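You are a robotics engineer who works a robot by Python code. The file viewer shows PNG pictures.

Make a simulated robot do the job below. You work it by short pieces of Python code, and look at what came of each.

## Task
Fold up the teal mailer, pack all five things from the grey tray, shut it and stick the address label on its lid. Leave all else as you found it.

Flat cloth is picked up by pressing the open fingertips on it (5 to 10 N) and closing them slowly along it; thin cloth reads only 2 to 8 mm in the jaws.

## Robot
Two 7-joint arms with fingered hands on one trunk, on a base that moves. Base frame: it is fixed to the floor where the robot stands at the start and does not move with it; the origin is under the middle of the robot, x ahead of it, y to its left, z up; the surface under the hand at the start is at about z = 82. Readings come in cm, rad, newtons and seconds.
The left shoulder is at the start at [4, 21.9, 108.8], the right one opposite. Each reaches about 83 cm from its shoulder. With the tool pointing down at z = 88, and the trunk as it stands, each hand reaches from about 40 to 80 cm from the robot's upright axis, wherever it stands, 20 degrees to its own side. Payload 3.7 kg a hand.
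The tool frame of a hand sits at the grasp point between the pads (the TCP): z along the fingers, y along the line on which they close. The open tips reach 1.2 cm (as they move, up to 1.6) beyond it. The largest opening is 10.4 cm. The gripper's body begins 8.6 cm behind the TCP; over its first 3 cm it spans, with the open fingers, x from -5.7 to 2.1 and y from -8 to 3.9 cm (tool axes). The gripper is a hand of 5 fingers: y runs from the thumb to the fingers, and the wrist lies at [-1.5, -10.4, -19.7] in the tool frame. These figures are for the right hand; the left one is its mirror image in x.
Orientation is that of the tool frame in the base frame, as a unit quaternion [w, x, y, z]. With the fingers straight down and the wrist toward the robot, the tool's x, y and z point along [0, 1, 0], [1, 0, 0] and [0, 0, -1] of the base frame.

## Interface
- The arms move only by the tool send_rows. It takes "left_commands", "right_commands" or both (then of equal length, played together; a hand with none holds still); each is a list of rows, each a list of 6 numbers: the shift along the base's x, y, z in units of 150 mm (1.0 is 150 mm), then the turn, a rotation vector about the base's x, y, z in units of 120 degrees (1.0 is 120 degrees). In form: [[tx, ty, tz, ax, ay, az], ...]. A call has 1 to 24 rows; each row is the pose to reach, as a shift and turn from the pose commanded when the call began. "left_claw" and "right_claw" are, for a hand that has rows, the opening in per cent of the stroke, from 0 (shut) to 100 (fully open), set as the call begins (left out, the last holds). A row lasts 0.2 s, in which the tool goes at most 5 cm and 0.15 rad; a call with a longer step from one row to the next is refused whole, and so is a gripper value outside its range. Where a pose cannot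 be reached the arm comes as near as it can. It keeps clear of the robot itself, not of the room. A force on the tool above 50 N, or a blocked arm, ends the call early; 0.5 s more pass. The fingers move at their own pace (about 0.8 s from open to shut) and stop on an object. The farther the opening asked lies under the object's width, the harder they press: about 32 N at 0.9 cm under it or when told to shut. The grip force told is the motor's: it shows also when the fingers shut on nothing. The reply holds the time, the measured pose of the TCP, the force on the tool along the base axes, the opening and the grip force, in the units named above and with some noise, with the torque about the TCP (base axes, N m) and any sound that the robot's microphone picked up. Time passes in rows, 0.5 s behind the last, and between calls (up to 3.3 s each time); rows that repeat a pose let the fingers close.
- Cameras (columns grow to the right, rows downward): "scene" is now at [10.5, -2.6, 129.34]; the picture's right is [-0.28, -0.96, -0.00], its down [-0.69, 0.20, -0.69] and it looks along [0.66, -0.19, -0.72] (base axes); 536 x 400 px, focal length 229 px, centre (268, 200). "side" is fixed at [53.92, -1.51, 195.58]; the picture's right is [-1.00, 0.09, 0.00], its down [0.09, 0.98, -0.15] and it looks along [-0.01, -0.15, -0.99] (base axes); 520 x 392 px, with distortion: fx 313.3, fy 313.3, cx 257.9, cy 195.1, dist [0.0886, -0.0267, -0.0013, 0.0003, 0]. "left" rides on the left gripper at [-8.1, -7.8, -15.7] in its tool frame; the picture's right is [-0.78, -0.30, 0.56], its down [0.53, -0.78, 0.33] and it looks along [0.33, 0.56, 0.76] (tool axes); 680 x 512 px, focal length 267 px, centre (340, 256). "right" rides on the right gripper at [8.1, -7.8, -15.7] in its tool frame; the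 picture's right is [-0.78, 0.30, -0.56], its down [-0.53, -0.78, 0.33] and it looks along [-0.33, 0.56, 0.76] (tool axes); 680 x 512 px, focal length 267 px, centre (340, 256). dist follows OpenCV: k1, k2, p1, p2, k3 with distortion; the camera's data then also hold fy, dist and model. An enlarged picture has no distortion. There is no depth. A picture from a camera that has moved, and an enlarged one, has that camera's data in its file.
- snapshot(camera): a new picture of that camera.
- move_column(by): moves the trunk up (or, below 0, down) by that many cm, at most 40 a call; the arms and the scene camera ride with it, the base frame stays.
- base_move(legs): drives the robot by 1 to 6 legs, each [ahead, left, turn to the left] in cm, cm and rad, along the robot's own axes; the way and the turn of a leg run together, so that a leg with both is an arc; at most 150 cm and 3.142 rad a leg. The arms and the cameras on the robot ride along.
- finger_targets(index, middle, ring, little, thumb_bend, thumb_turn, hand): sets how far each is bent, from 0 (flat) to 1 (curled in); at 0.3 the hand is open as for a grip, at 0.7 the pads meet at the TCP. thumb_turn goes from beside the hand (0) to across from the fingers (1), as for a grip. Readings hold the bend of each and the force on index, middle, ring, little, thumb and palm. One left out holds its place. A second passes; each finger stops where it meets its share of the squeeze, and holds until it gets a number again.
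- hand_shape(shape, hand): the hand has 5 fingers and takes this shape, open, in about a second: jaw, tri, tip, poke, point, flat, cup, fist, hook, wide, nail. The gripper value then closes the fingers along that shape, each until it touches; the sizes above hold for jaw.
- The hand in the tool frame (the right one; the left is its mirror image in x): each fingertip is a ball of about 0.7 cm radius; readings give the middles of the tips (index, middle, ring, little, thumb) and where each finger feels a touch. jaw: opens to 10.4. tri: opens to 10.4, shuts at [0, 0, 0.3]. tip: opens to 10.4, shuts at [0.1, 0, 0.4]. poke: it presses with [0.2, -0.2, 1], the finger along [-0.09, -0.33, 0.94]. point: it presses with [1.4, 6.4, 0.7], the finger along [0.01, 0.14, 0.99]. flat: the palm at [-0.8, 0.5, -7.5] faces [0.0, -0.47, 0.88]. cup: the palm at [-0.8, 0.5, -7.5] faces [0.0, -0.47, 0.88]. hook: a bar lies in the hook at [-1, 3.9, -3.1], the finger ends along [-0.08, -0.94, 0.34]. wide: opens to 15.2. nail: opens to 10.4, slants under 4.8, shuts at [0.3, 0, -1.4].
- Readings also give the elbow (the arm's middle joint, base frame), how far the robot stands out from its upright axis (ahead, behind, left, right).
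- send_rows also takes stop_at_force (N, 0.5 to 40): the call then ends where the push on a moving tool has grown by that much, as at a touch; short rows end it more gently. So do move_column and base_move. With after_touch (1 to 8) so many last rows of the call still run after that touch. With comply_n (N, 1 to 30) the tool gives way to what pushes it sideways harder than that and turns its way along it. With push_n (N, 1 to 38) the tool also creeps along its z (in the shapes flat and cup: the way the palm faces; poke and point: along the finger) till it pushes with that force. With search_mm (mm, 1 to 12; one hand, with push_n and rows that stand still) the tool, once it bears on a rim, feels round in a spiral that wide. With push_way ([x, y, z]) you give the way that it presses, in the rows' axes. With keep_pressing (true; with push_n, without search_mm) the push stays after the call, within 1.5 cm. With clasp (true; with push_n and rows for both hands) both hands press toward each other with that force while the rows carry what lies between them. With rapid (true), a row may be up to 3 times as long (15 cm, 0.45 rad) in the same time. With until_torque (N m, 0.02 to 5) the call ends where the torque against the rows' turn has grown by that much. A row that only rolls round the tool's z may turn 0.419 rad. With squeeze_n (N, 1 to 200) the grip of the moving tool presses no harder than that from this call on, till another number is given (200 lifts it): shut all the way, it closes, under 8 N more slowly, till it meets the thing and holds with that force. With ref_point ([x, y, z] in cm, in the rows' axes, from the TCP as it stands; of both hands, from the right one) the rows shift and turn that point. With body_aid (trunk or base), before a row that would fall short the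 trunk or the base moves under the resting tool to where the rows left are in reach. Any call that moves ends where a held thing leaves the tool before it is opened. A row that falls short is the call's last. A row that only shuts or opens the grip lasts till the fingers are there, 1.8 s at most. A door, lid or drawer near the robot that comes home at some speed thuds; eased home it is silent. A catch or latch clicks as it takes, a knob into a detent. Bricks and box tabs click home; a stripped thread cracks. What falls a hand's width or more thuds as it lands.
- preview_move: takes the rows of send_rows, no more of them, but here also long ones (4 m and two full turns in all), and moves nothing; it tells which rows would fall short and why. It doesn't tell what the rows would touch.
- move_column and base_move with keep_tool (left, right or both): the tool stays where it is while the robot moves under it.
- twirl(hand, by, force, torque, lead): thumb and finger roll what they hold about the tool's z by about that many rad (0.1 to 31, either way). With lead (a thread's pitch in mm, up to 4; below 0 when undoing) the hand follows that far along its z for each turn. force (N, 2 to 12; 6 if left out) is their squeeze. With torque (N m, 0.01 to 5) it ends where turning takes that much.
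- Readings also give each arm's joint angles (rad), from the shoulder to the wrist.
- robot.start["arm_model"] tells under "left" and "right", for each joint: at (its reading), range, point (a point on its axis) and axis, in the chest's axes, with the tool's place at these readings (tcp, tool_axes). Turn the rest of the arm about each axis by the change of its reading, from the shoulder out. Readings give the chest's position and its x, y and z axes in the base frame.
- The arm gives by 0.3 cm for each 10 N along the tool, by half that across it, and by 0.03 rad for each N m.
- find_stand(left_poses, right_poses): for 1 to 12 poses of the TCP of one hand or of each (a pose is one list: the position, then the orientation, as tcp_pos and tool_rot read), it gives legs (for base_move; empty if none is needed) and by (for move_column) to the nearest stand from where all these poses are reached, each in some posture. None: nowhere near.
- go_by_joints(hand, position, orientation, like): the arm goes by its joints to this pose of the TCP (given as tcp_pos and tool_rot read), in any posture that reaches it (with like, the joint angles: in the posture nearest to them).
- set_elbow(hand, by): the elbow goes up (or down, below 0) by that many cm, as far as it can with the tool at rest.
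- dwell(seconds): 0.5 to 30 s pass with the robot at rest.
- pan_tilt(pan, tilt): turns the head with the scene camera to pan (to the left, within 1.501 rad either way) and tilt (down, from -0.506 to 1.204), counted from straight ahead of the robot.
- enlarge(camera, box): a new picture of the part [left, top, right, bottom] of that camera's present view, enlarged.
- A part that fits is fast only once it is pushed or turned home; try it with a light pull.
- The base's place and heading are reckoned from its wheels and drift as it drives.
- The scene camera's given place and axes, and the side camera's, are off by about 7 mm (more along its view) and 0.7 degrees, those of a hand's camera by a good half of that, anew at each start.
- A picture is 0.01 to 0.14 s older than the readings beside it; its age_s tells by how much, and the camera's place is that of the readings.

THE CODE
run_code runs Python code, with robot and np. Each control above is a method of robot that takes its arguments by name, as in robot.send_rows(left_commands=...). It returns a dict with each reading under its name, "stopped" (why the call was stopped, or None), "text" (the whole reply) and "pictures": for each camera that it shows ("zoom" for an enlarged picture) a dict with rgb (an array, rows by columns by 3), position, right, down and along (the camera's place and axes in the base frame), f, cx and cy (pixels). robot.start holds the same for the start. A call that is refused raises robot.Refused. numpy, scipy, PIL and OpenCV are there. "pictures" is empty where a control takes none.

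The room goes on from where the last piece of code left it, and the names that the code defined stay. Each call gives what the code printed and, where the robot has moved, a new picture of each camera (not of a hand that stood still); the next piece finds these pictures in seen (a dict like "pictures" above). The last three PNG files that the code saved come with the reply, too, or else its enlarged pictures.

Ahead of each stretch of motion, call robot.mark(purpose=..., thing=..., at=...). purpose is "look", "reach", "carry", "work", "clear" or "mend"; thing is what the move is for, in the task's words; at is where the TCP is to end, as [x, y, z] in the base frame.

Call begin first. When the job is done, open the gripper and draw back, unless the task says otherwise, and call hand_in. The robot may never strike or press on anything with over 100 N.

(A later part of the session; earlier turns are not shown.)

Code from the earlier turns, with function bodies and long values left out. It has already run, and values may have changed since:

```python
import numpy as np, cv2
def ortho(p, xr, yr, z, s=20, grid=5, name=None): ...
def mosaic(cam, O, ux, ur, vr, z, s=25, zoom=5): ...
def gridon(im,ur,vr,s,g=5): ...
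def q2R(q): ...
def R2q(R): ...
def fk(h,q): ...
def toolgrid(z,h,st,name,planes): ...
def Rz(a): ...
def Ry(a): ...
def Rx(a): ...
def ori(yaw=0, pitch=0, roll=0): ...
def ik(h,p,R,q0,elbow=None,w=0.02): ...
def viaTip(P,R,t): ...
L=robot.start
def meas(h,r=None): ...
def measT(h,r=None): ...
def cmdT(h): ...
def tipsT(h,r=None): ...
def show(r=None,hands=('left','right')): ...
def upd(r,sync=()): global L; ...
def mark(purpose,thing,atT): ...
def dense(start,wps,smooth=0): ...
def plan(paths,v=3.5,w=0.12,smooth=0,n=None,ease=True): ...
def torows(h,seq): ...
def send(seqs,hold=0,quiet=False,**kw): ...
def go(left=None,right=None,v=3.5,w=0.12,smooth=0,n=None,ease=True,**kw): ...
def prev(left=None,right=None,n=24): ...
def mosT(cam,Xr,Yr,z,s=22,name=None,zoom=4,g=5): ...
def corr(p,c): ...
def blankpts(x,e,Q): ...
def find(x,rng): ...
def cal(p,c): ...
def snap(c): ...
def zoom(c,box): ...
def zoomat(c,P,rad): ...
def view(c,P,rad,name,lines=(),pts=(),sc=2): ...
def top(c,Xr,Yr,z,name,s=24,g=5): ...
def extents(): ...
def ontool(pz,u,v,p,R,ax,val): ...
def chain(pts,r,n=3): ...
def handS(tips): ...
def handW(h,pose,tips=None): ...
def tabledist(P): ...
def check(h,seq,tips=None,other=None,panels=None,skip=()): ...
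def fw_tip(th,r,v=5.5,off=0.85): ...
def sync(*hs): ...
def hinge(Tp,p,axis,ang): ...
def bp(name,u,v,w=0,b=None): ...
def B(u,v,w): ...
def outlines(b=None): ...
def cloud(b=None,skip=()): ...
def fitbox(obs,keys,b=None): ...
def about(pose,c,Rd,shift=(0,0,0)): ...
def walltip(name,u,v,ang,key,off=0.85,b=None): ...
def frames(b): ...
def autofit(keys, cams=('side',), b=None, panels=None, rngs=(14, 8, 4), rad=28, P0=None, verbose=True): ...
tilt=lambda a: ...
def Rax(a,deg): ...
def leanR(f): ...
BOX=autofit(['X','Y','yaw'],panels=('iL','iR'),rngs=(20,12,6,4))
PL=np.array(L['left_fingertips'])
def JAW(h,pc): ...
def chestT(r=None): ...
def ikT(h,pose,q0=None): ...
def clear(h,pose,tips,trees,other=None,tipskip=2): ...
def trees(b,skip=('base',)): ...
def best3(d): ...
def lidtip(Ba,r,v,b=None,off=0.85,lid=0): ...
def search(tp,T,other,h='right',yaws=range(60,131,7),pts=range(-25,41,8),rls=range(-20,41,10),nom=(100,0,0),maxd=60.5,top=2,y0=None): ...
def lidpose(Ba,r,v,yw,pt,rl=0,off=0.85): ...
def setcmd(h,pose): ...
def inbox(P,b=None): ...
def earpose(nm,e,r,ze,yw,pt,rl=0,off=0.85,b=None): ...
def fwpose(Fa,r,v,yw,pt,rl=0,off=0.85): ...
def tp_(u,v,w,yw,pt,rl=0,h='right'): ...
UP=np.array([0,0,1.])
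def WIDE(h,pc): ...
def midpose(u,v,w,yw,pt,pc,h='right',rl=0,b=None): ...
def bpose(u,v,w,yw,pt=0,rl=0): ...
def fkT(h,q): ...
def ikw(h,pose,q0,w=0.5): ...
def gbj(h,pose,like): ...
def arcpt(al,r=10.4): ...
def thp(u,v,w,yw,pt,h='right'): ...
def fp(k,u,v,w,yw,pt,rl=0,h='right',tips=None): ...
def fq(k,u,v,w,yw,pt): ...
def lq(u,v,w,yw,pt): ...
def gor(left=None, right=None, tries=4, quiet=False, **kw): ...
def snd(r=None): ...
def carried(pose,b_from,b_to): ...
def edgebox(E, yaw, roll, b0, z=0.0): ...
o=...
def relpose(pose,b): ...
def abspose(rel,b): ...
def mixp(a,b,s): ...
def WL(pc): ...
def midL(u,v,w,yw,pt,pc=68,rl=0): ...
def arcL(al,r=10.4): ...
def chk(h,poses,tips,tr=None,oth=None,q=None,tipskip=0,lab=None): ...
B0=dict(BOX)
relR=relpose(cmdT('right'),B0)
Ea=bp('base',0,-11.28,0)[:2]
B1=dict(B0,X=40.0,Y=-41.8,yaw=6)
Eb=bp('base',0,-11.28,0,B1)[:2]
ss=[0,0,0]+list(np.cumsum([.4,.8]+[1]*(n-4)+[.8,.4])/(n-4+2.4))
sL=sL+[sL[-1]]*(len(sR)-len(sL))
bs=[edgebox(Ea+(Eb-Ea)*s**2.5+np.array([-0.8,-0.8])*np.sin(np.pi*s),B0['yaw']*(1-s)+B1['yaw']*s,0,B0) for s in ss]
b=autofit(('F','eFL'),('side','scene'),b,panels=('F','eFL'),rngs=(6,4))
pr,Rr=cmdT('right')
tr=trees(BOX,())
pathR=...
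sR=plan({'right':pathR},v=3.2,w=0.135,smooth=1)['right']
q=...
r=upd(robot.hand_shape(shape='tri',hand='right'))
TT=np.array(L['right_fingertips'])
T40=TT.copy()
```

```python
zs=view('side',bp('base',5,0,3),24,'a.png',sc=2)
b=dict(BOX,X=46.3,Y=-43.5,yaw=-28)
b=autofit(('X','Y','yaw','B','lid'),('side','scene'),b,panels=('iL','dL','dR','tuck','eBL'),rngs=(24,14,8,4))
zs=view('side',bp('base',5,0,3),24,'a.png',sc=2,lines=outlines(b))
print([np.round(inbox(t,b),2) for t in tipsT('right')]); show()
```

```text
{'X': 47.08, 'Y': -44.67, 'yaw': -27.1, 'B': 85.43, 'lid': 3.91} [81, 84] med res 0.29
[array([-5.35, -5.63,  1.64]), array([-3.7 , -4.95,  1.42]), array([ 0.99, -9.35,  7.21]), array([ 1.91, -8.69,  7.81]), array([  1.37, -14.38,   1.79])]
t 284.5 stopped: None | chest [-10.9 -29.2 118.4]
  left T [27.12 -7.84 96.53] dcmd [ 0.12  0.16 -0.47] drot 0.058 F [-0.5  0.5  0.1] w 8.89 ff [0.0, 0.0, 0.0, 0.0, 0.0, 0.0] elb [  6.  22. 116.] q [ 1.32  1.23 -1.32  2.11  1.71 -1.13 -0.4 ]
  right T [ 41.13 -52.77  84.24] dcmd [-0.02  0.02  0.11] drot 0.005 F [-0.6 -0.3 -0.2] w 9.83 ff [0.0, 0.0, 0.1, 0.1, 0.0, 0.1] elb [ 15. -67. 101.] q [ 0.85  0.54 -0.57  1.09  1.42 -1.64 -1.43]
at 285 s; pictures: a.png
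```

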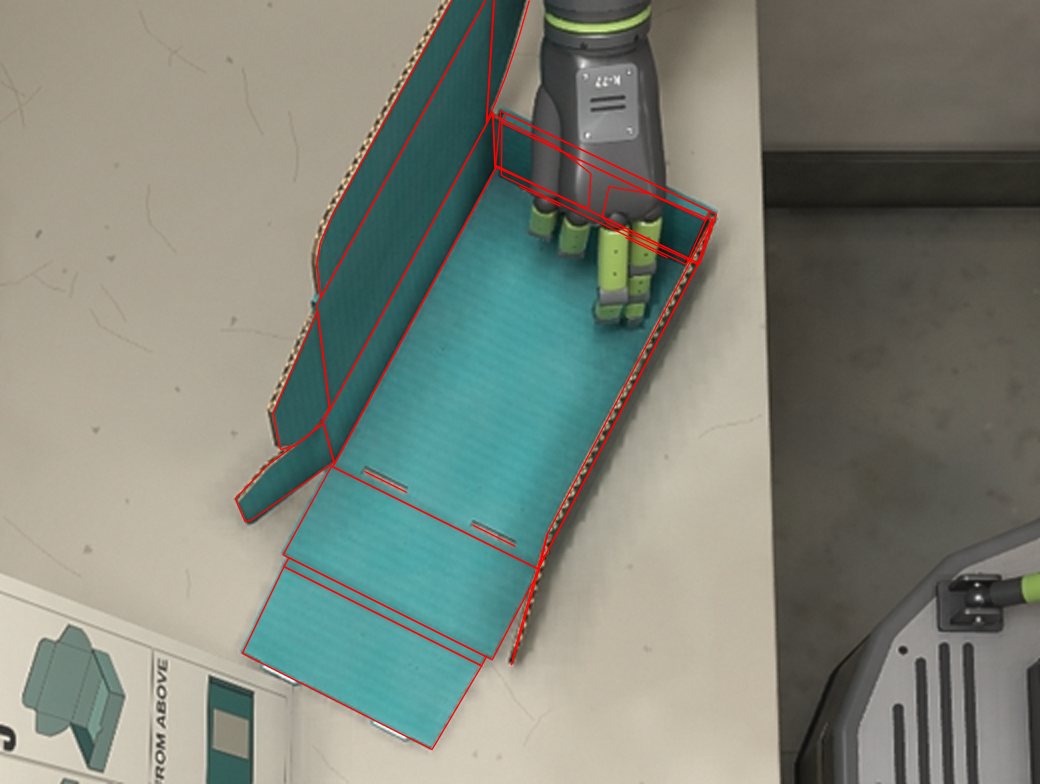

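```python
BOX.update(b); tr=trees(BOX,())
pathR=[bpose(-1.8,-10.4,4.8,118,0),bpose(-2.0,-9.6,8.8,100,0),bpose(-4.5,-7,9.2,55,0),bpose(-7.0,-3,8.6,14,0),bpose(-7.16,-2.5,5.5,8,0),bpose(-7.16,-2.5,1.3,8,0)]
sR=plan({'right':pathR},v=3.2,w=0.14,smooth=1)['right']; q=None
for a in sR:
    q,e,pts,mg=ikT('right',a,q); print(np.round(inbox(a[0]),1),best3(clear('right',a,JAW('right',45),tr,tipskip=0)),'%.2f %.2f'%(e,mg),q.round(1))
print('now',best3(clear('right',measT('right'),JAW('right',100),tr,tipskip=0)),best3(clear('right',measT('right'),JAW('right',45),tr,tipskip=0)))
print(robot.preview_move(right_commands=torows('right',sR))['text'][:100])
```

```text
[ -1.7 -10.2   3.5] sR 0.9, dR 1.2, eFR 1.3 0.00 0.65 [ 1.1  0.7 -1.1  1.2  1.8 -1.4 -1.4]
[ -1.9 -10.2   5.8] sR 1.0, tR 1.2, eFR 1.6 0.00 0.71 [ 1.1  0.8 -1.1  1.3  1.8 -1.3 -1.2]
[-1.9 -9.8  7.5] sR 1.0, tR 1.0, iR 1.6 0.00 0.76 [ 1.1  0.8 -1.1  1.4  1.8 -1.2 -1. ]
[-2.1 -9.5  8.7] tR 1.7, sR 1.7, iR 2.1 0.00 0.82 [ 1.1  0.9 -1.1  1.5  1.7 -1.2 -0.8]
[-2.5 -9.   8.8] tR 1.5, sR 1.5, iR 1.9 0.00 0.89 [ 1.1  0.9 -1.1  1.5  1.6 -1.1 -0.6]
[-3.  -8.6  8.9] sR 1.5, tR 1.5, iR 1.7 0.00 0.89 [ 1.   0.9 -1.1  1.6  1.5 -1.1 -0.4]
[-3.4 -8.2  8.9] sR 1.5, tR 1.5, iR 1.6 0.00 0.81 [ 1.1  0.9 -1.1  1.7  1.4 -1.  -0.2]
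[-3.8 -7.7  9. ] iR 1.6, tR 1.6, sR 1.6 0.00 0.74 [ 1.1  1.  -1.1  1.8  1.3 -1.   0. ]
[-4.2 -7.3  9.1] iR 1.7, tR 1.7, sR 1.9 0.00 0.68 [ 1.1  1.  -1.2  1.8  1.1 -1.   0.3]
[-4.7 -6.8  9.1] F 1.9, iR 2.0, tR 2.0 0.00 0.63 [ 1.1  0.9 -1.2  1.9  1.  -1.   0.5]
[-5.1 -6.   9. ] F 1.7, tR 2.6, iR 2.6 0.00 0.60 [ 1.1  0.9 -1.3  1.9  0.9 -1.1  0.7]
[-5.6 -5.3  8.9] F 1.8, tR 3.5, iR 3.5 0.00 0.57 [ 1.2  0.9 -1.4  1.9  0.8 -1.2  1. ]
[-6.  -4.5  8.7] F 2.0, tR 4.6, iR 4.6 0.00 0.56 [ 1.3  0.8 -1.4  2.   0.8 -1.3  1.2]
[-6.5 -3.8  8.6] F 2.3, iR 4.8, tR 4.8 0.00 0.56 [ 1.3  0.8 -1.5  2.   0.7 -1.3  1.4]
[-7.  -3.1  8.4] F 2.7, iR 4.7, tR 4.7 0.00 0.58 [ 1.4  0.7 -1.6  1.9  0.7 -1.4  1.6]
[-7.1 -2.6  5.6] F 2.2, iR 3.6, tR 3.6 0.00 0.56 [ 1.4  0.6 -1.7  1.9  0.7 -1.5  1.7]
[-7.2 -2.5  2.6] base 1.4, table 1.5, F 2.2 0.00 0.57 [ 1.2  0.6 -1.6  1.8  0.6 -1.4  1.7]
[-7.2 -2.5  1.2] base 0.1, table 0.1, F 2.2 0.00 0.57 [ 1.2  0.6 -1.6  1.8  0.6 -1.4  1.7]
now dR -0.2, base 0.9, table 1.0 dR -0.2, sR 0.5, base 0.9
every row is in reach
right fingertips at the last pose, as now bent (base frame): [[40.9, -48.7, 83
at 285 s; pictures: scene, side
```

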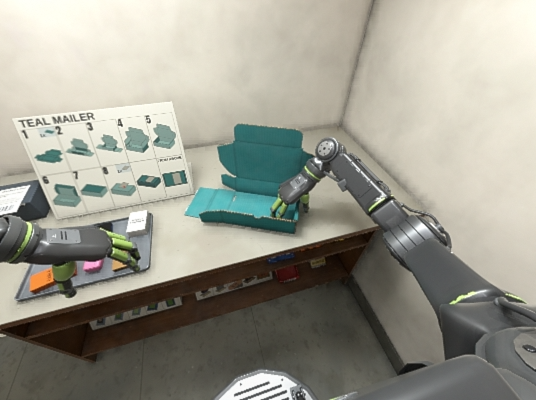

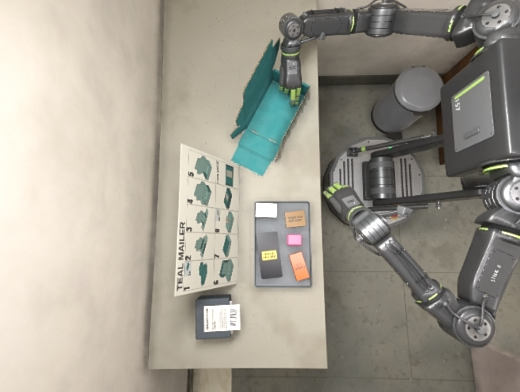

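```python
pathR[-3:]=[bpose(-7.0,-3,8.6,10,0),bpose(-7.16,-2.5,5.5,0,0),bpose(-7.16,-2.5,1.3,0,0)]
sR=plan({'right':pathR},v=3.2,w=0.14,smooth=1)['right']
o=[min(v for k,v in clear('right',a,JAW('right',58),tr,tipskip=0).items() if k not in('base','table')) for a in sR]; print(np.round(o,1)); assert min(o)>0.6
mark('mend','teal mailer: front wall',pathR[-1][0])
r=upd(robot.hand_shape(shape='jaw',hand='right'))
r=send({'right':sR},right_claw=58)
print([np.round(inbox(t),2) for t in tipsT('right')])
zs=view('side',bp('base',5,0,3),24,'a.png',sc=2,lines=outlines())
```

```text
[1.2 1.7 1.7 2.1 1.8 1.7 1.6 1.6 1.7 1.8 1.9 2.2 2.6 3.  3.2 3.  2.9 2.5]
t 289.5 stopped: None | chest [-11.  -29.1 118.3]
  left T [27.11 -7.81 96.51] dcmd [ 0.11  0.19 -0.49] drot 0.061 F [-0.4 -0.3  0. ] w 8.89 ff [0.0, 0.0, 0.0, 0.0, 0.0, 0.0] elb [  6.  22. 116.] q [ 1.35  1.23 -1.35  2.11  1.72 -1.12 -0.4 ]
  right T [ 39.66 -43.59  83.54] dcmd [0.09 0.04 0.11] drot 0.003 F [ 0.3 -0.6  1.7] w 6.08 ff [0.3, 0.6, 0.1, 0.0, 0.0, 0.0] elb [ 10. -59.  93.] q [ 0.54  0.3  -0.7   1.8  -0.02 -1.74  1.09]
  > right_touch: [[1.06, 4.03, 1.22], [-0.75, 3.62, 1.23], -, -, -]
  > right joints allow a turn about the tool's z of: [0.524, -4.014]
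[array([-3.37, -1.78,  0.96]), array([-3.37, -3.5 ,  0.97]), array([-3.32, -5.18,  1.28]), array([-3.02, -6.7 ,  2.57]), array([-10.86,  -2.51,   1.03])]
at 289 s; pictures: scene, right, side, a.png
```

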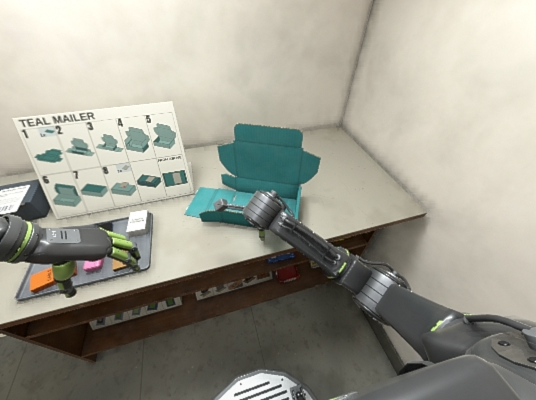

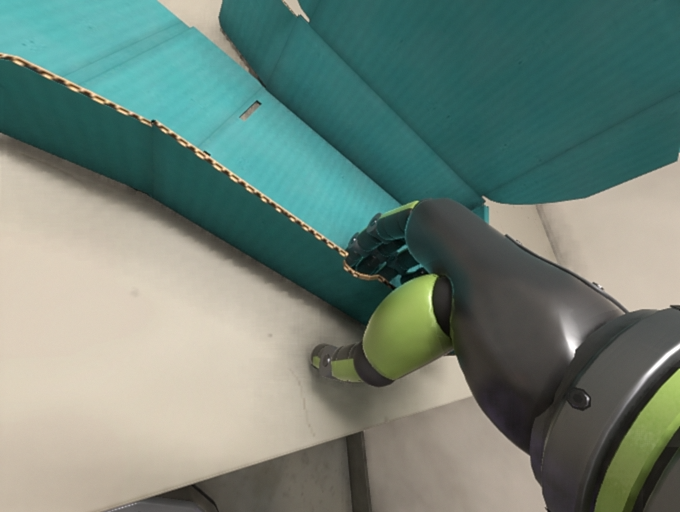

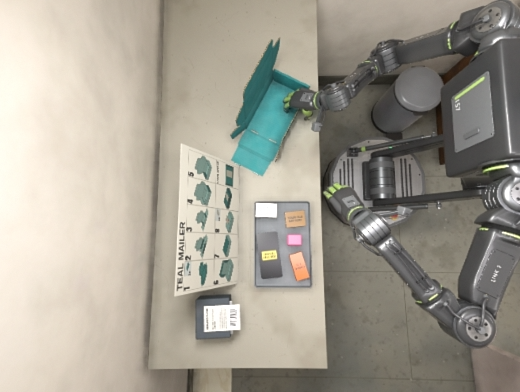

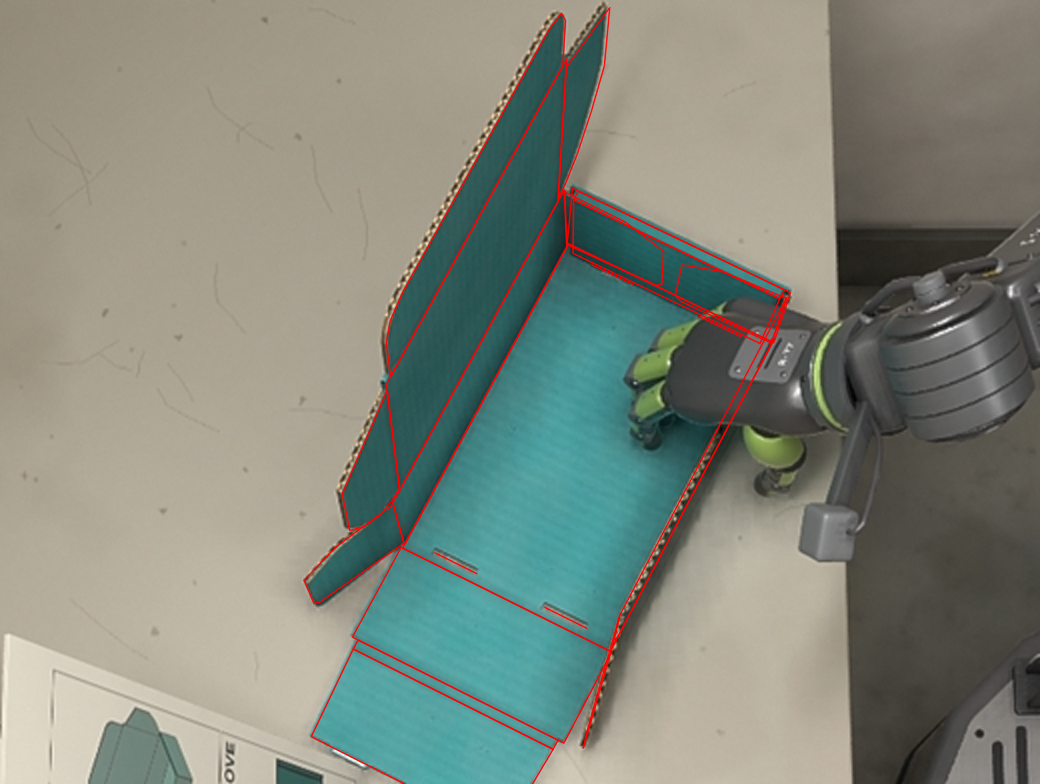

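```python
sync('left')
from scipy.interpolate import CubicSpline
B0=dict(BOX); BF=dict(BOX,X=38.0,Y=-41.0,yaw=29,F=90)
K=np.array([[B0['X'],B0['Y'],B0['yaw']],[44.0,-46.3,-21],[41,-45,2],[38,-41,29]]); cs=CubicSpline([0,0.22,0.58,1],K)
n=12; ss=np.cumsum([.5,.9]+[1]*(n-4)+[.8,.4]); ss/=ss[-1]
bs=[dict(B0,**dict(zip(('X','Y','yaw'),cs(s)))) for s in ss]
grip=bpose(-7.16,-2.5,1.6,0,0); relR=relpose(grip,B0); sR=[abspose(relR,b_) for b_ in bs]
def rectd(P,x0,x1,y0,y1): return np.hypot(np.maximum(np.maximum(x0-P[:,0],P[:,0]-x1),0),np.maximum(np.maximum(y0-P[:,1],P[:,1]-y1),0)).min()
BOX.update(BF); preL=tp_(13.5,19.5,7.5,-100,-2,0,'left'); BOX.update(B0)
sL=plan({'left':[preL]},n=n)['left']; q=None
for b_,a,l_ in zip(bs,sR,sL):
    P=np.array([bp('iL',u,24.7,0,b_) for u in np.linspace(-6.5,6.5,9)]); q,e,pts,mg=ikT('right',a,q)
    print('%.0f board %.1f tray %.1f'%(b_['yaw'],rectd(P,60.8,90,-24.4,20),rectd(P,37,57,-11.5,19)),'%.2f %.2f'%(e,mg),best3(clear('left',l_,PL,trees(b_,()),tipskip=0)))
print(np.round(preL[0],1))
```

```text
-27 board 0.6 tray 8.7 0.00 0.31 table 14.6, eFL 20.8, F 22.1
-24 board 1.5 tray 9.3 0.01 0.47 table 13.8, eFL 18.5, F 20.7
-21 board 2.3 tray 9.4 0.00 0.53 table 13.1, eFL 16.0, F 19.2
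-16 board 4.9 tray 9.3 0.00 0.50 table 12.3, eFL 13.8, iL 16.3
-10 board 8.1 tray 9.1 0.00 0.46 table 11.6, eFL 12.1, iL 13.3
-3 board 11.5 tray 9.0 0.00 0.44 table 10.9, iL 11.3, eFL 11.5
4 board 15.1 tray 8.2 0.00 0.43 table 10.1, iL 10.5, eFL 12.2
11 board 18.7 tray 7.0 0.00 0.44 table 9.4, iL 9.6, dL 12.1
17 board 22.3 tray 6.0 0.00 0.45 iL 8.6, table 8.6, dL 9.3
23 board 25.6 tray 5.6 0.00 0.46 eBL 6.5, dL 7.6, table 7.9
27 board 28.0 tray 6.5 0.00 0.47 eBL 4.6, table 7.2, dL 7.3
29 board 29.1 tray 7.1 0.00 0.47 eBL 4.3, table 6.8, dL 7.5
[38.3 -7.8 87.7]
at 289 s; pictures: none, as the robot has not moved
```

```python
mark('carry','teal mailer',sR[-1][0])
r=send({'right':[grip]*3},right_claw=0,squeeze_n=16,quiet=True); print(r['stopped'],L['right_finger forces'],[np.round(inbox(t),1) for t in tipsT('right')])
r=upd(robot.finger_targets(index=0,middle=1,ring=1,little=1,thumb_bend=.95,thumb_turn=.92,hand='left'))
b=autofit(('X','Y','yaw'),('side',),BOX,panels=('iL','dL','dR','tuck','eBL'),rngs=(24,14,8,4))
assert abs(b['yaw']-B0['yaw'])<14 and L['right_finger forces'][4]>5
r=send({'right':sR,'left':sL}); print(snd())
b=autofit(('X','Y','yaw','B','lid'),('side','scene'),BF,panels=('iL','dL','dR','tuck','eBL'),rngs=(24,14,8,4))
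zs=view('side',bp('base',2,3,3,b),24,'a.png',sc=2,lines=outlines(b))
```

```text
None [0.0, 0.1, 0.0, 0.0, 0.1, 0.0] [array([-4.9, -1.8,  1.3]), array([-4.8, -3.4,  1.1]), array([-4.7, -5. ,  1.7]), array([-4.6, -6.6,  2.8]), array([-10. ,  -2.4,   1.2])]
{'X': 46.82, 'Y': -44.57, 'yaw': -27.27} [89] med res 0.26
Traceback (most recent call last):
  File "code180", line 5, in <module>
    assert abs(b['yaw']-B0['yaw'])<14 and L['right_finger forces'][4]>5
           ^^^^^^^^^^^^^^^^^^^^^^^^^^^^^^^^^^^^^^^^^^^^^^^^^^^^^^^^^^^^
AssertionError
at 292 s; pictures: scene, right, left, side, 845_zoom.png
```

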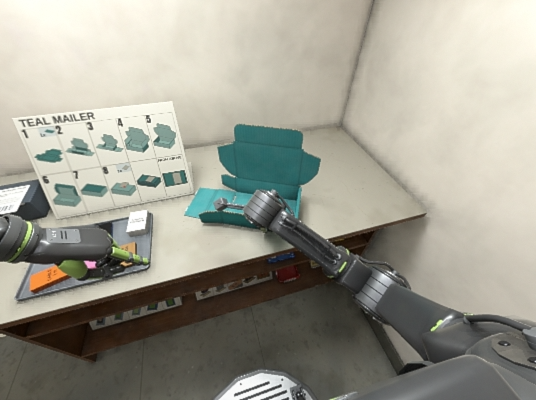

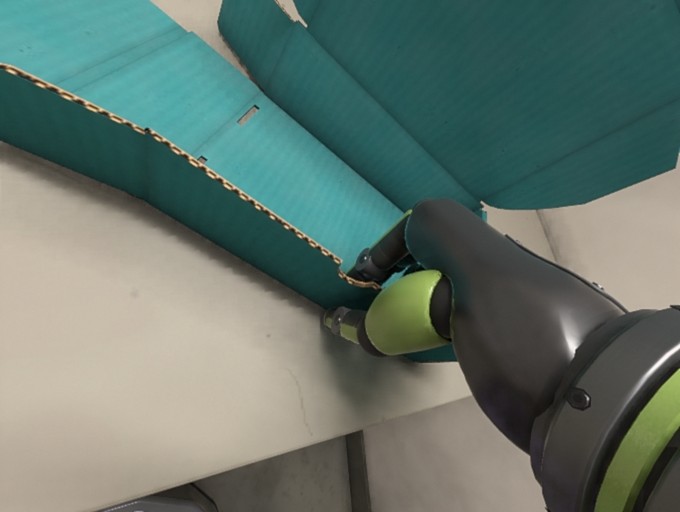

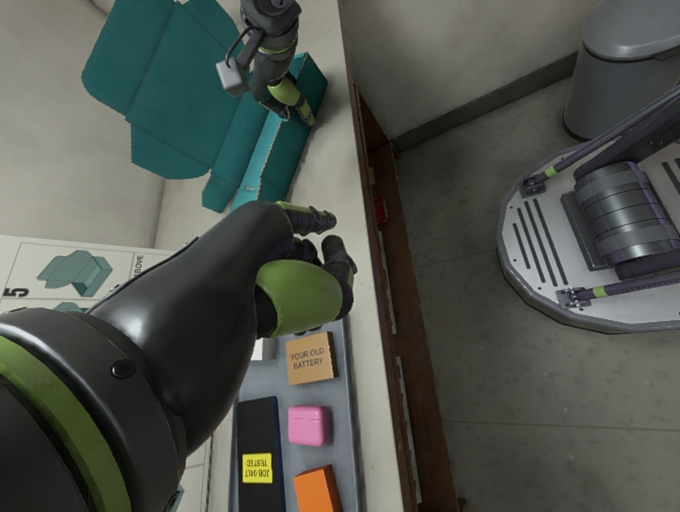

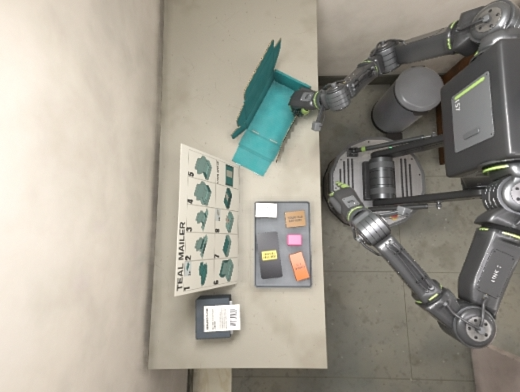

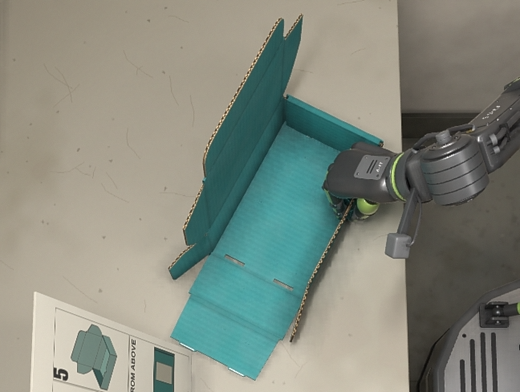

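```python
show(); print([np.round(inbox(t),1) for t in tipsT('right')],L['right_bend'],L['right_gripper_force']); print(np.round(L['left_fingertips'],1).tolist())
z=view('right',bp('base',-7,-2,2),5,'a.png',sc=2)
```

```text
t 291.9 stopped: None | chest [-10.9 -29.1 118.3]
  left T [27.13 -7.8  96.5 ] dcmd [ 0.02  0.   -0.01] drot 0.000 F [-0.   0.5  0.1] w 3.2 ff [0.1, 0.1, 0.0, 0.0, 0.1, 0.1] elb [  6.  22. 116.] q [ 1.35  1.23 -1.35  2.11  1.72 -1.12 -0.4 ]
  right T [ 39.58 -43.47  83.81] dcmd [0.01 0.16 0.08] drot 0.006 F [-0.5 -0.2 -0.6] w 0.01 ff [3.8, 0.1, 1.1, 0.0, 4.6, 0.1] elb [  9. -59.  93.] q [ 0.55  0.3  -0.7   1.8  -0.01 -1.75  1.09]
  > right_touch: [[0.6, -0.22, 0.44], -, [-2.78, -0.28, 0.11], -, [0.06, -0.5, 0.3]]
[array([-6.9, -1.8,  1.1]), array([-6.7, -3.4,  1.2]), array([-6.9, -5.1,  1.5]), array([-6.8, -6.7,  2.9]), array([-8.3, -2.4,  1.2])] [0.69, 0.71, 0.71, 0.71, 0.69, 1.0] 16.0
[[-0.9, 7.5, -0.4], [1.0, -0.3, -1.3], [2.6, -0.3, -1.3], [3.8, -0.2, -1.3], [-1.4, 3.1, -2.6]]
at 292 s; pictures: a.png
```

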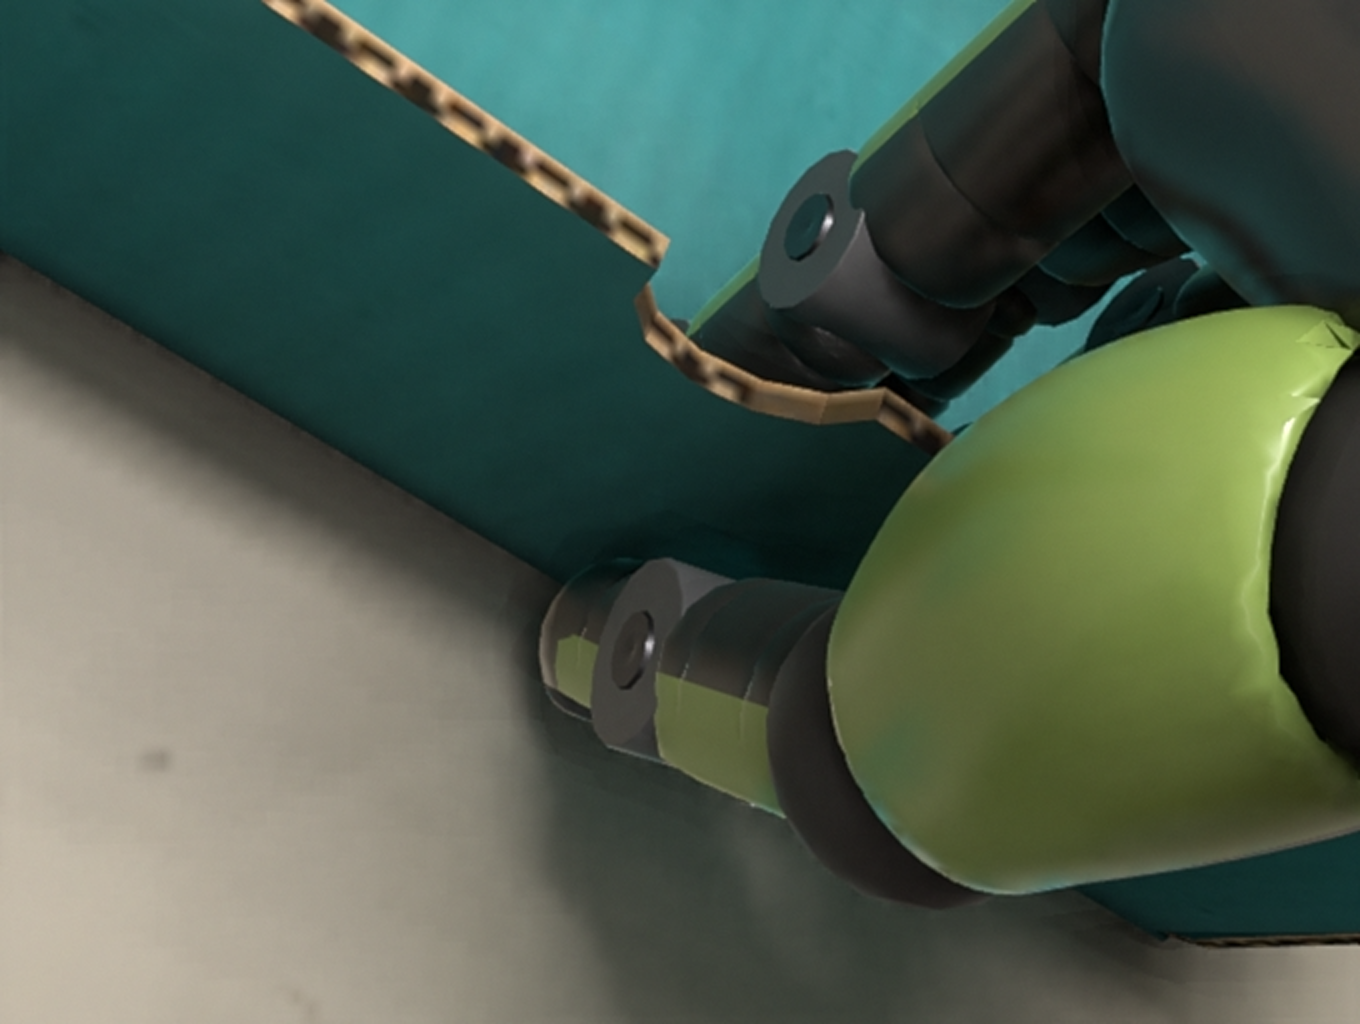

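```python
r=send({'right':sR,'left':sL},squeeze_n=22); print(snd())
b=autofit(('X','Y','yaw','B','lid'),('side','scene'),BF,panels=('iL','dL','dR','tuck','eBL'),rngs=(24,14,8,4))
zs=view('side',bp('base',2,3,3,b),24,'a.png',sc=2,lines=outlines(b)); print(np.round(L['left_fingertips'],1).tolist())
```

```text
t 294.8 stopped: None | chest [-11.  -29.2 118. ]
  left T [38.38 -7.61 87.48] dcmd [ 0.08  0.2  -0.18] drot 0.006 F [-0.1  0.1 -0.1] w 5.25 ff [0.0, 0.1, 0.0, 0.0, 0.0, 0.0] elb [ 12.  17. 111.] q [ 1.21  0.97 -1.39  1.6   1.77 -0.97 -0.76]
  right T [ 33.07 -46.74  83.77] dcmd [ 0.12 -0.09  0.04] drot 0.008 F [ 0.1 -0.3  0. ] w 0.01 ff [15.0, 3.7, 1.3, 0.1, 19.8, 0.1] elb [  3. -73.  97.] q [ 0.42  0.78 -0.65  2.06  0.7  -1.21  0.32]
  > right_touch: [[0.67, 0.11, 0.56], [-0.79, -0.21, 0.26], [-2.6, -0.48, -0.06], -, [0.05, -0.28, 0.2]]
  > left joints allow a turn about the tool's z of: [2.443, -3.316]
  > right joints allow a turn about the tool's z of: [1.222, -3.491]
[]
{'X': 39.11, 'Y': -42.13, 'yaw': 18.79, 'B': 82.18, 'lid': 7.87} [41, 84] med res 0.45
[[-1.2, 9.8, -2.8], [1.0, -0.7, -5.7], [2.5, -1.1, -6.1], [2.9, -1.8, -3.5], [-1.3, 3.1, -2.7]]
at 295 s; pictures: scene, right, left, side, a.png
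```

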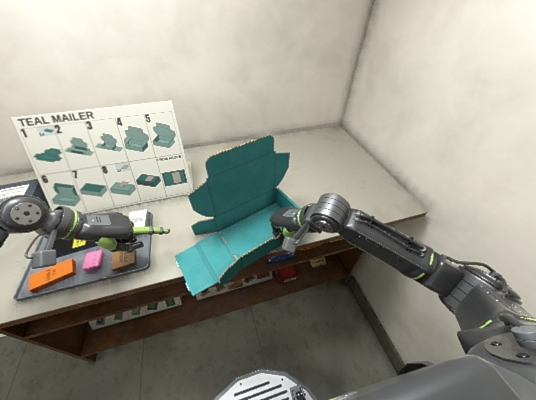

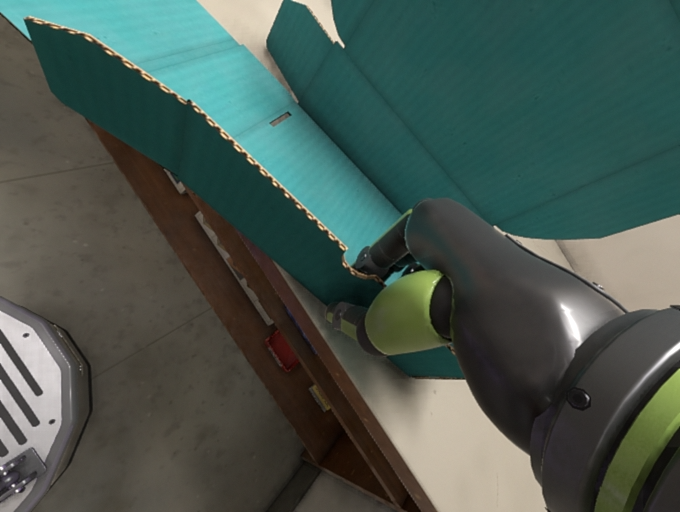

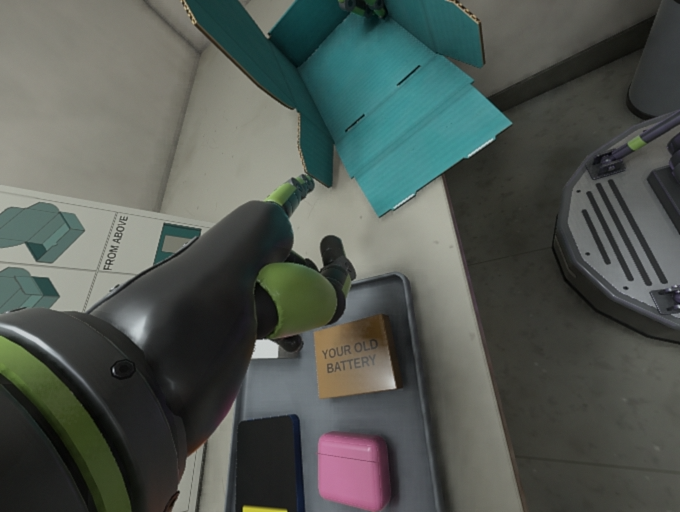

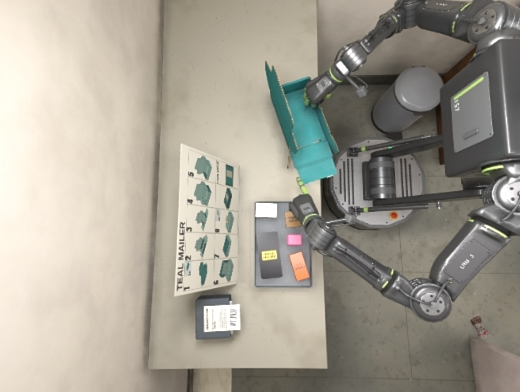

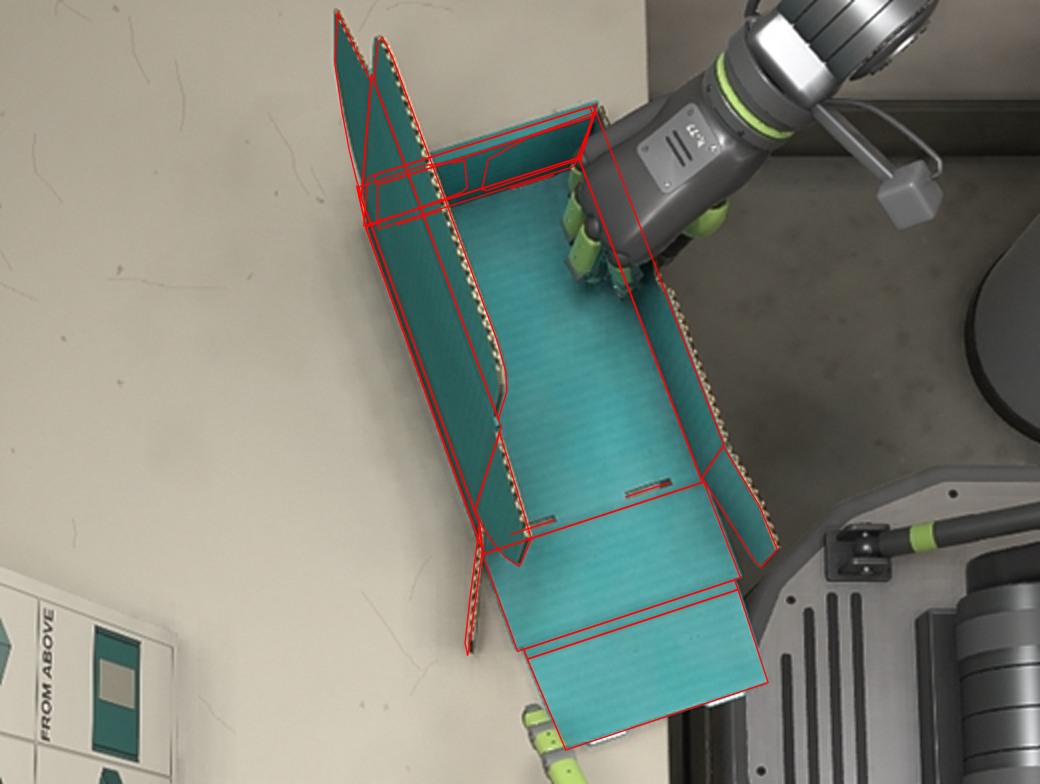

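```python
BOX.update(b); p,R=cmdT('right'); tgt=(p+[0.1,0,0],Rz(11)@R)
print(ikT('right',tgt)[1:4:2])
mark('carry','teal mailer',tgt[0])
go(right=[tgt],n=3,ease=False,quiet=True)
mark('work','teal mailer: hold the base down',tgt[0]-0.4*UP)
r=go(right=[(tgt[0]-0.3*UP,tgt[1])],n=2,ease=False,hold=3,push_n=24,keep_pressing=True)
b=autofit(('X','Y','yaw','B','lid'),('side','scene','left'),dict(BOX,X=38.1,Y=-41.1,yaw=29),panels=('iL','dL','dR','tuck','eBL'),rngs=(24,14,8,4))
zs=view('side',bp('base',2,3,3,b),24,'a.png',sc=2,lines=outlines(b)); print([np.round(inbox(t,b),1) for t in tipsT('right')])
zs=view('left',bp('base',0,8,4,b),14,'b.png',sc=2,lines=outlines(b))
```

```text
(np.float64(0.000642756198707727), np.float64(0.5224379745149719))
t 297.4 stopped: None | chest [-11.3 -29.1 118. ]
  left T [38.16 -7.56 87.62] dcmd [-0.14  0.26 -0.04] drot 0.007 F [-0.7 -0.3 -0.2] w 4.94 ff [0.0, 0.1, 0.0, 0.1, 0.0, 0.0] elb [ 12.  17. 111.] q [ 1.21  0.97 -1.39  1.6   1.77 -0.97 -0.76]
  right T [ 33.27 -46.71  83.43] dcmd [0. 0. 0.] drot 0.000 F [-4.5 -4.2 24.1] w 0.01 ff [17.2, 4.1, 0.3, 0.0, 25.2, 0.0] elb [  4. -73.  98.] q [ 0.46  0.81 -0.67  1.99  0.88 -1.11  0.08]
  > right_touch: [[0.7, 0.07, 0.47], [-0.9, -0.28, 0.17], [-2.54, -0.63, -0.06], -, [0.03, -0.36, 0.24]]
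  > right joints allow a turn about the tool's z of: [1.571, -3.316]
{'X': 38.22, 'Y': -41.13, 'yaw': 29.66, 'B': 81.02, 'lid': 9.82} [49, 76, 32] med res 0.47
[array([-6.7, -1.8,  0.7]), array([-6.8, -3.4,  1.1]), array([-6.6, -5.2,  1.3]), array([-6.2, -6.5,  2.5]), array([-7.9, -2.4,  0.8])]
at 297 s; pictures: scene, right, side, a.png, b.png
```

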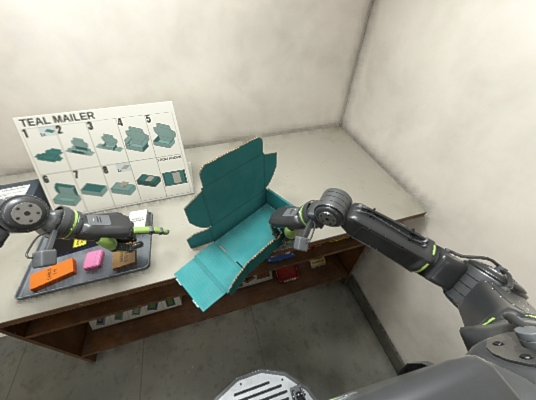

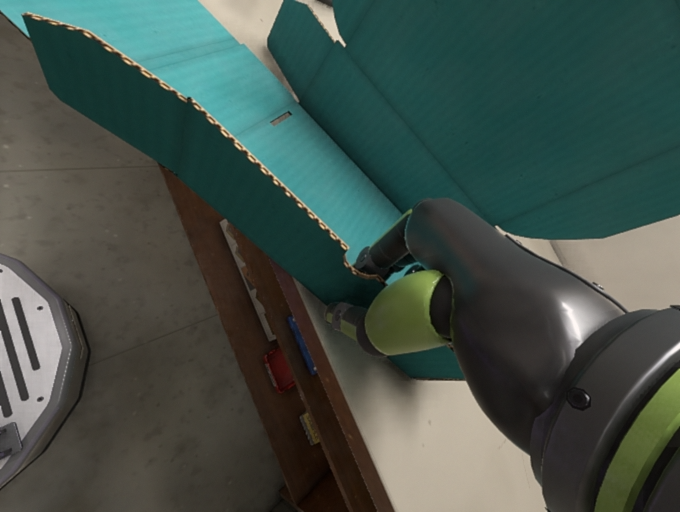

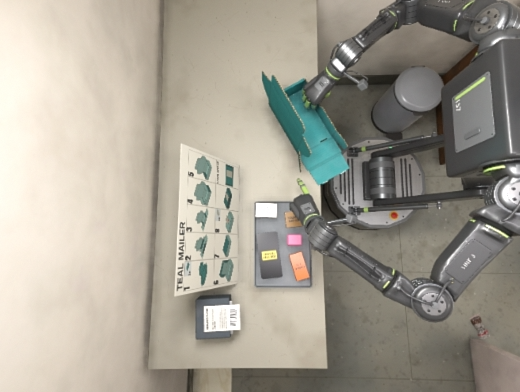

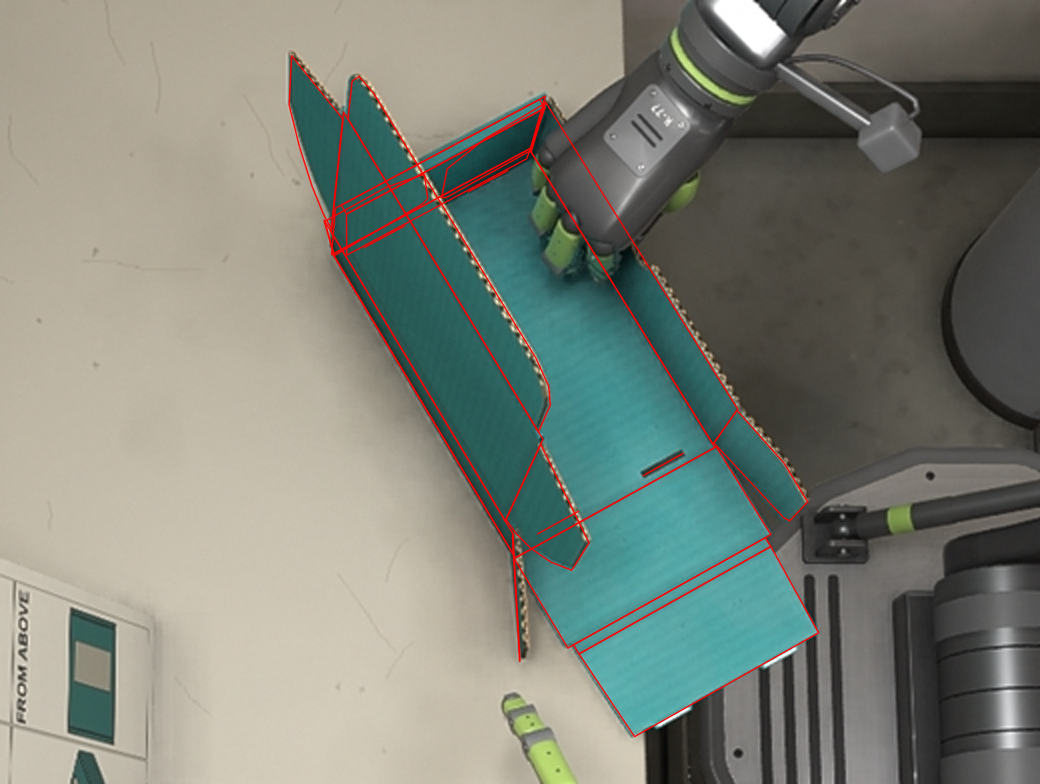

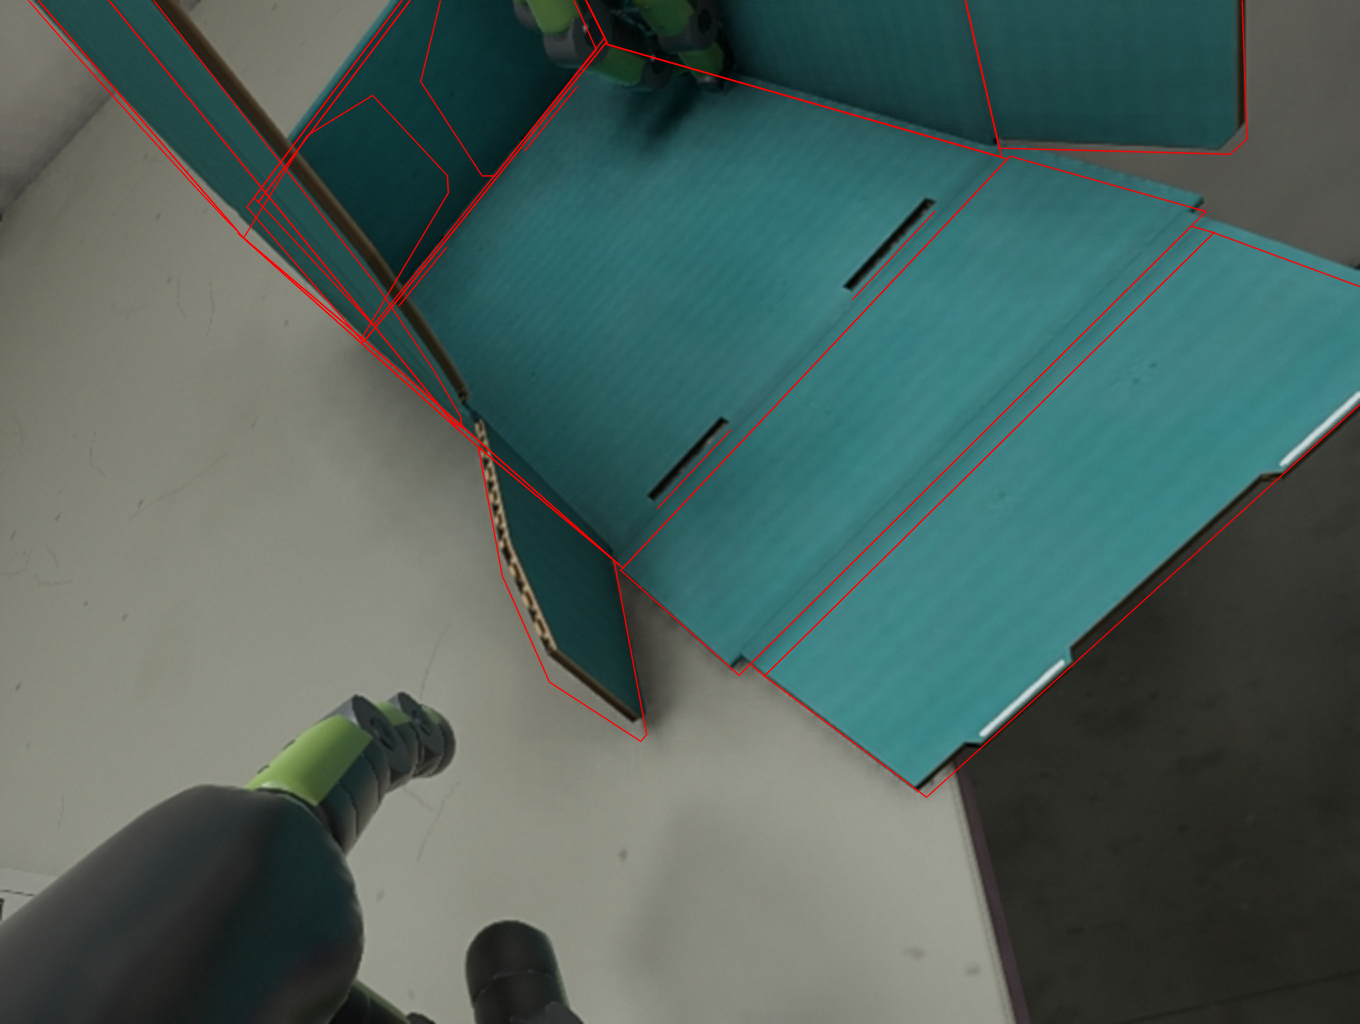

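```python
BOX.update(b); BOX.update(B=85,lid=5,F=90,Y=b['Y']-0.1)
PLn=np.array(L['left_fingertips']); tipL=PLn[0].copy(); print(tipL)
OR=handW('right',measT('right'))
def traycl(h,pose,tips):
    P,r,_=handW(h,pose,tips); d=np.c_[np.maximum(np.maximum(36.5-P[:,0],P[:,0]-57.5),0),np.maximum(np.maximum(-12-P[:,1],P[:,1]-19.5),0),np.maximum(P[:,2]-85.0,0)]; return (np.linalg.norm(d,axis=1)-r).min()
EBL=[(-42,5.2,3.0,-100,-4),(-15,5.4,2.6,-100,-4),(10,5.4,2.3,-100,-3),(35,5.2,2.1,-96,-3),(60,5,1.9,-88,-3),(85,5,1.8,-79,-4),(110,5,1.8,-70,-5),(130,5,1.8,-63,-6),(154,5,1.8,-57,-7)]
eb=[earpose('eBL',*s) for s in EBL]
q=chk('left',eb,PLn,[trees(dict(BOX,eBL=max(s[0],-27)),()) for s in EBL],OR,tipskip=2,lab=[s[0] for s in EBL])
print([round(traycl('left',p,PLn),1) for p in eb]); print([np.round(inbox(p[0]+p[1]@tipL),1).tolist() for p in eb])
for p in plan({'left':eb[:1]},v=1.5)['left']: print(best3(clear('left',p,PLn,trees(BOX),tipskip=0)))
```

```text
[-1.08  9.6  -2.52]
-42 [ 38.9 -13.5  83. ] eBL 0.6, table 2.0, sL 4.8 oth 21.1 ik 0.00 mg 0.96 [ 1.   0.8 -1.2  1.5  1.5 -1.  -0.6] elb [ 14.  13. 105.] wr [ 37.  -4. 103.]
-15 [ 36.4 -13.   82.8] eBL -0.3, table 1.7, sL 3.3 oth 21.1 ik 0.00 mg 0.88 [ 0.9  0.8 -1.1  1.6  1.4 -1.  -0.6] elb [ 12.  15. 105.] wr [ 35.  -4. 103.]
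10 [ 34.1 -13.8  82.5] eBL 0.2, table 1.6, sL 2.4 oth 20.1 ik 0.00 mg 0.78 [ 0.9  0.8 -1.1  1.7  1.4 -1.  -0.5] elb [ 11.  15. 105.] wr [ 32.  -4. 103.]
35 [ 31.9 -15.7  82.5] eBL 0.4, table 1.6, iL 2.0 oth 18.4 ik 0.00 mg 0.66 [ 0.9  0.9 -1.2  1.9  1.3 -1.  -0.3] elb [ 10.  16. 104.] wr [ 29.  -6. 103.]
60 [ 30.  -18.3  82.4] eBL 0.6, table 1.6, iL 1.9 oth 16.4 ik 0.00 mg 0.54 [ 0.8  0.8 -1.2  2.   1.  -1.   0. ] elb [ 10.  15. 103.] wr [ 26.  -9. 103.]
85 [ 28.7 -21.2  82.6] eBL 0.7, table 1.6, iL 2.1 oth 14.2 ik 0.00 mg 0.47 [ 0.9  0.8 -1.3  2.   0.8 -1.1  0.4] elb [ 12.  13. 103.] wr [ 24. -13. 103.]
110 [ 28.5 -24.1  82.8] eBL 0.8, table 1.6, sL 2.2 oth 12.3 ik 0.00 mg 0.46 [ 0.9  0.7 -1.4  2.1  0.7 -1.2  0.7] elb [ 14.  11. 103.] wr [ 23. -17. 103.]
130 [ 29.  -26.1  82.9] eBL 0.8, table 1.5, sL 2.3 oth 11.4 ik 0.00 mg 0.49 [ 1.   0.6 -1.5  2.   0.7 -1.2  0.9] elb [ 17.   8. 104.] wr [ 23. -20. 104.]
154 [ 30.4 -27.6  82.9] eBL 0.7, table 1.4, dL 1.9 oth 8.9 ik 0.00 mg 0.57 [ 1.1  0.5 -1.5  1.9  0.7 -1.3  1. ] elb [ 19.   6. 105.] wr [ 24. -23. 104.]
[np.float64(1.3), np.float64(0.9), np.float64(1.0), np.float64(2.6), np.float64(5.2), np.float64(8.1), np.float64(10.5), np.float64(11.9), np.float64(12.7)]
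[[11.5, 14.3, 2.6], [9.6, 16.0, 2.4], [7.3, 16.5, 2.3], [5.1, 15.8, 2.3], [3.4, 14.3, 2.2], [2.4, 12.3, 2.2], [2.3, 10.1, 2.2], [3.0, 8.5, 2.2], [4.4, 6.9, 2.1]]
eBL 3.8, table 6.4, dL 7.3
eBL 2.5, table 5.4, dL 6.7
eBL 1.5, table 4.4, dL 6.3
eBL 0.9, table 3.4, sL 5.6
eBL 0.7, table 2.4, sL 4.7
eBL 0.6, table 2.0, sL 4.3
at 297 s; pictures: none, as the robot has not moved
```

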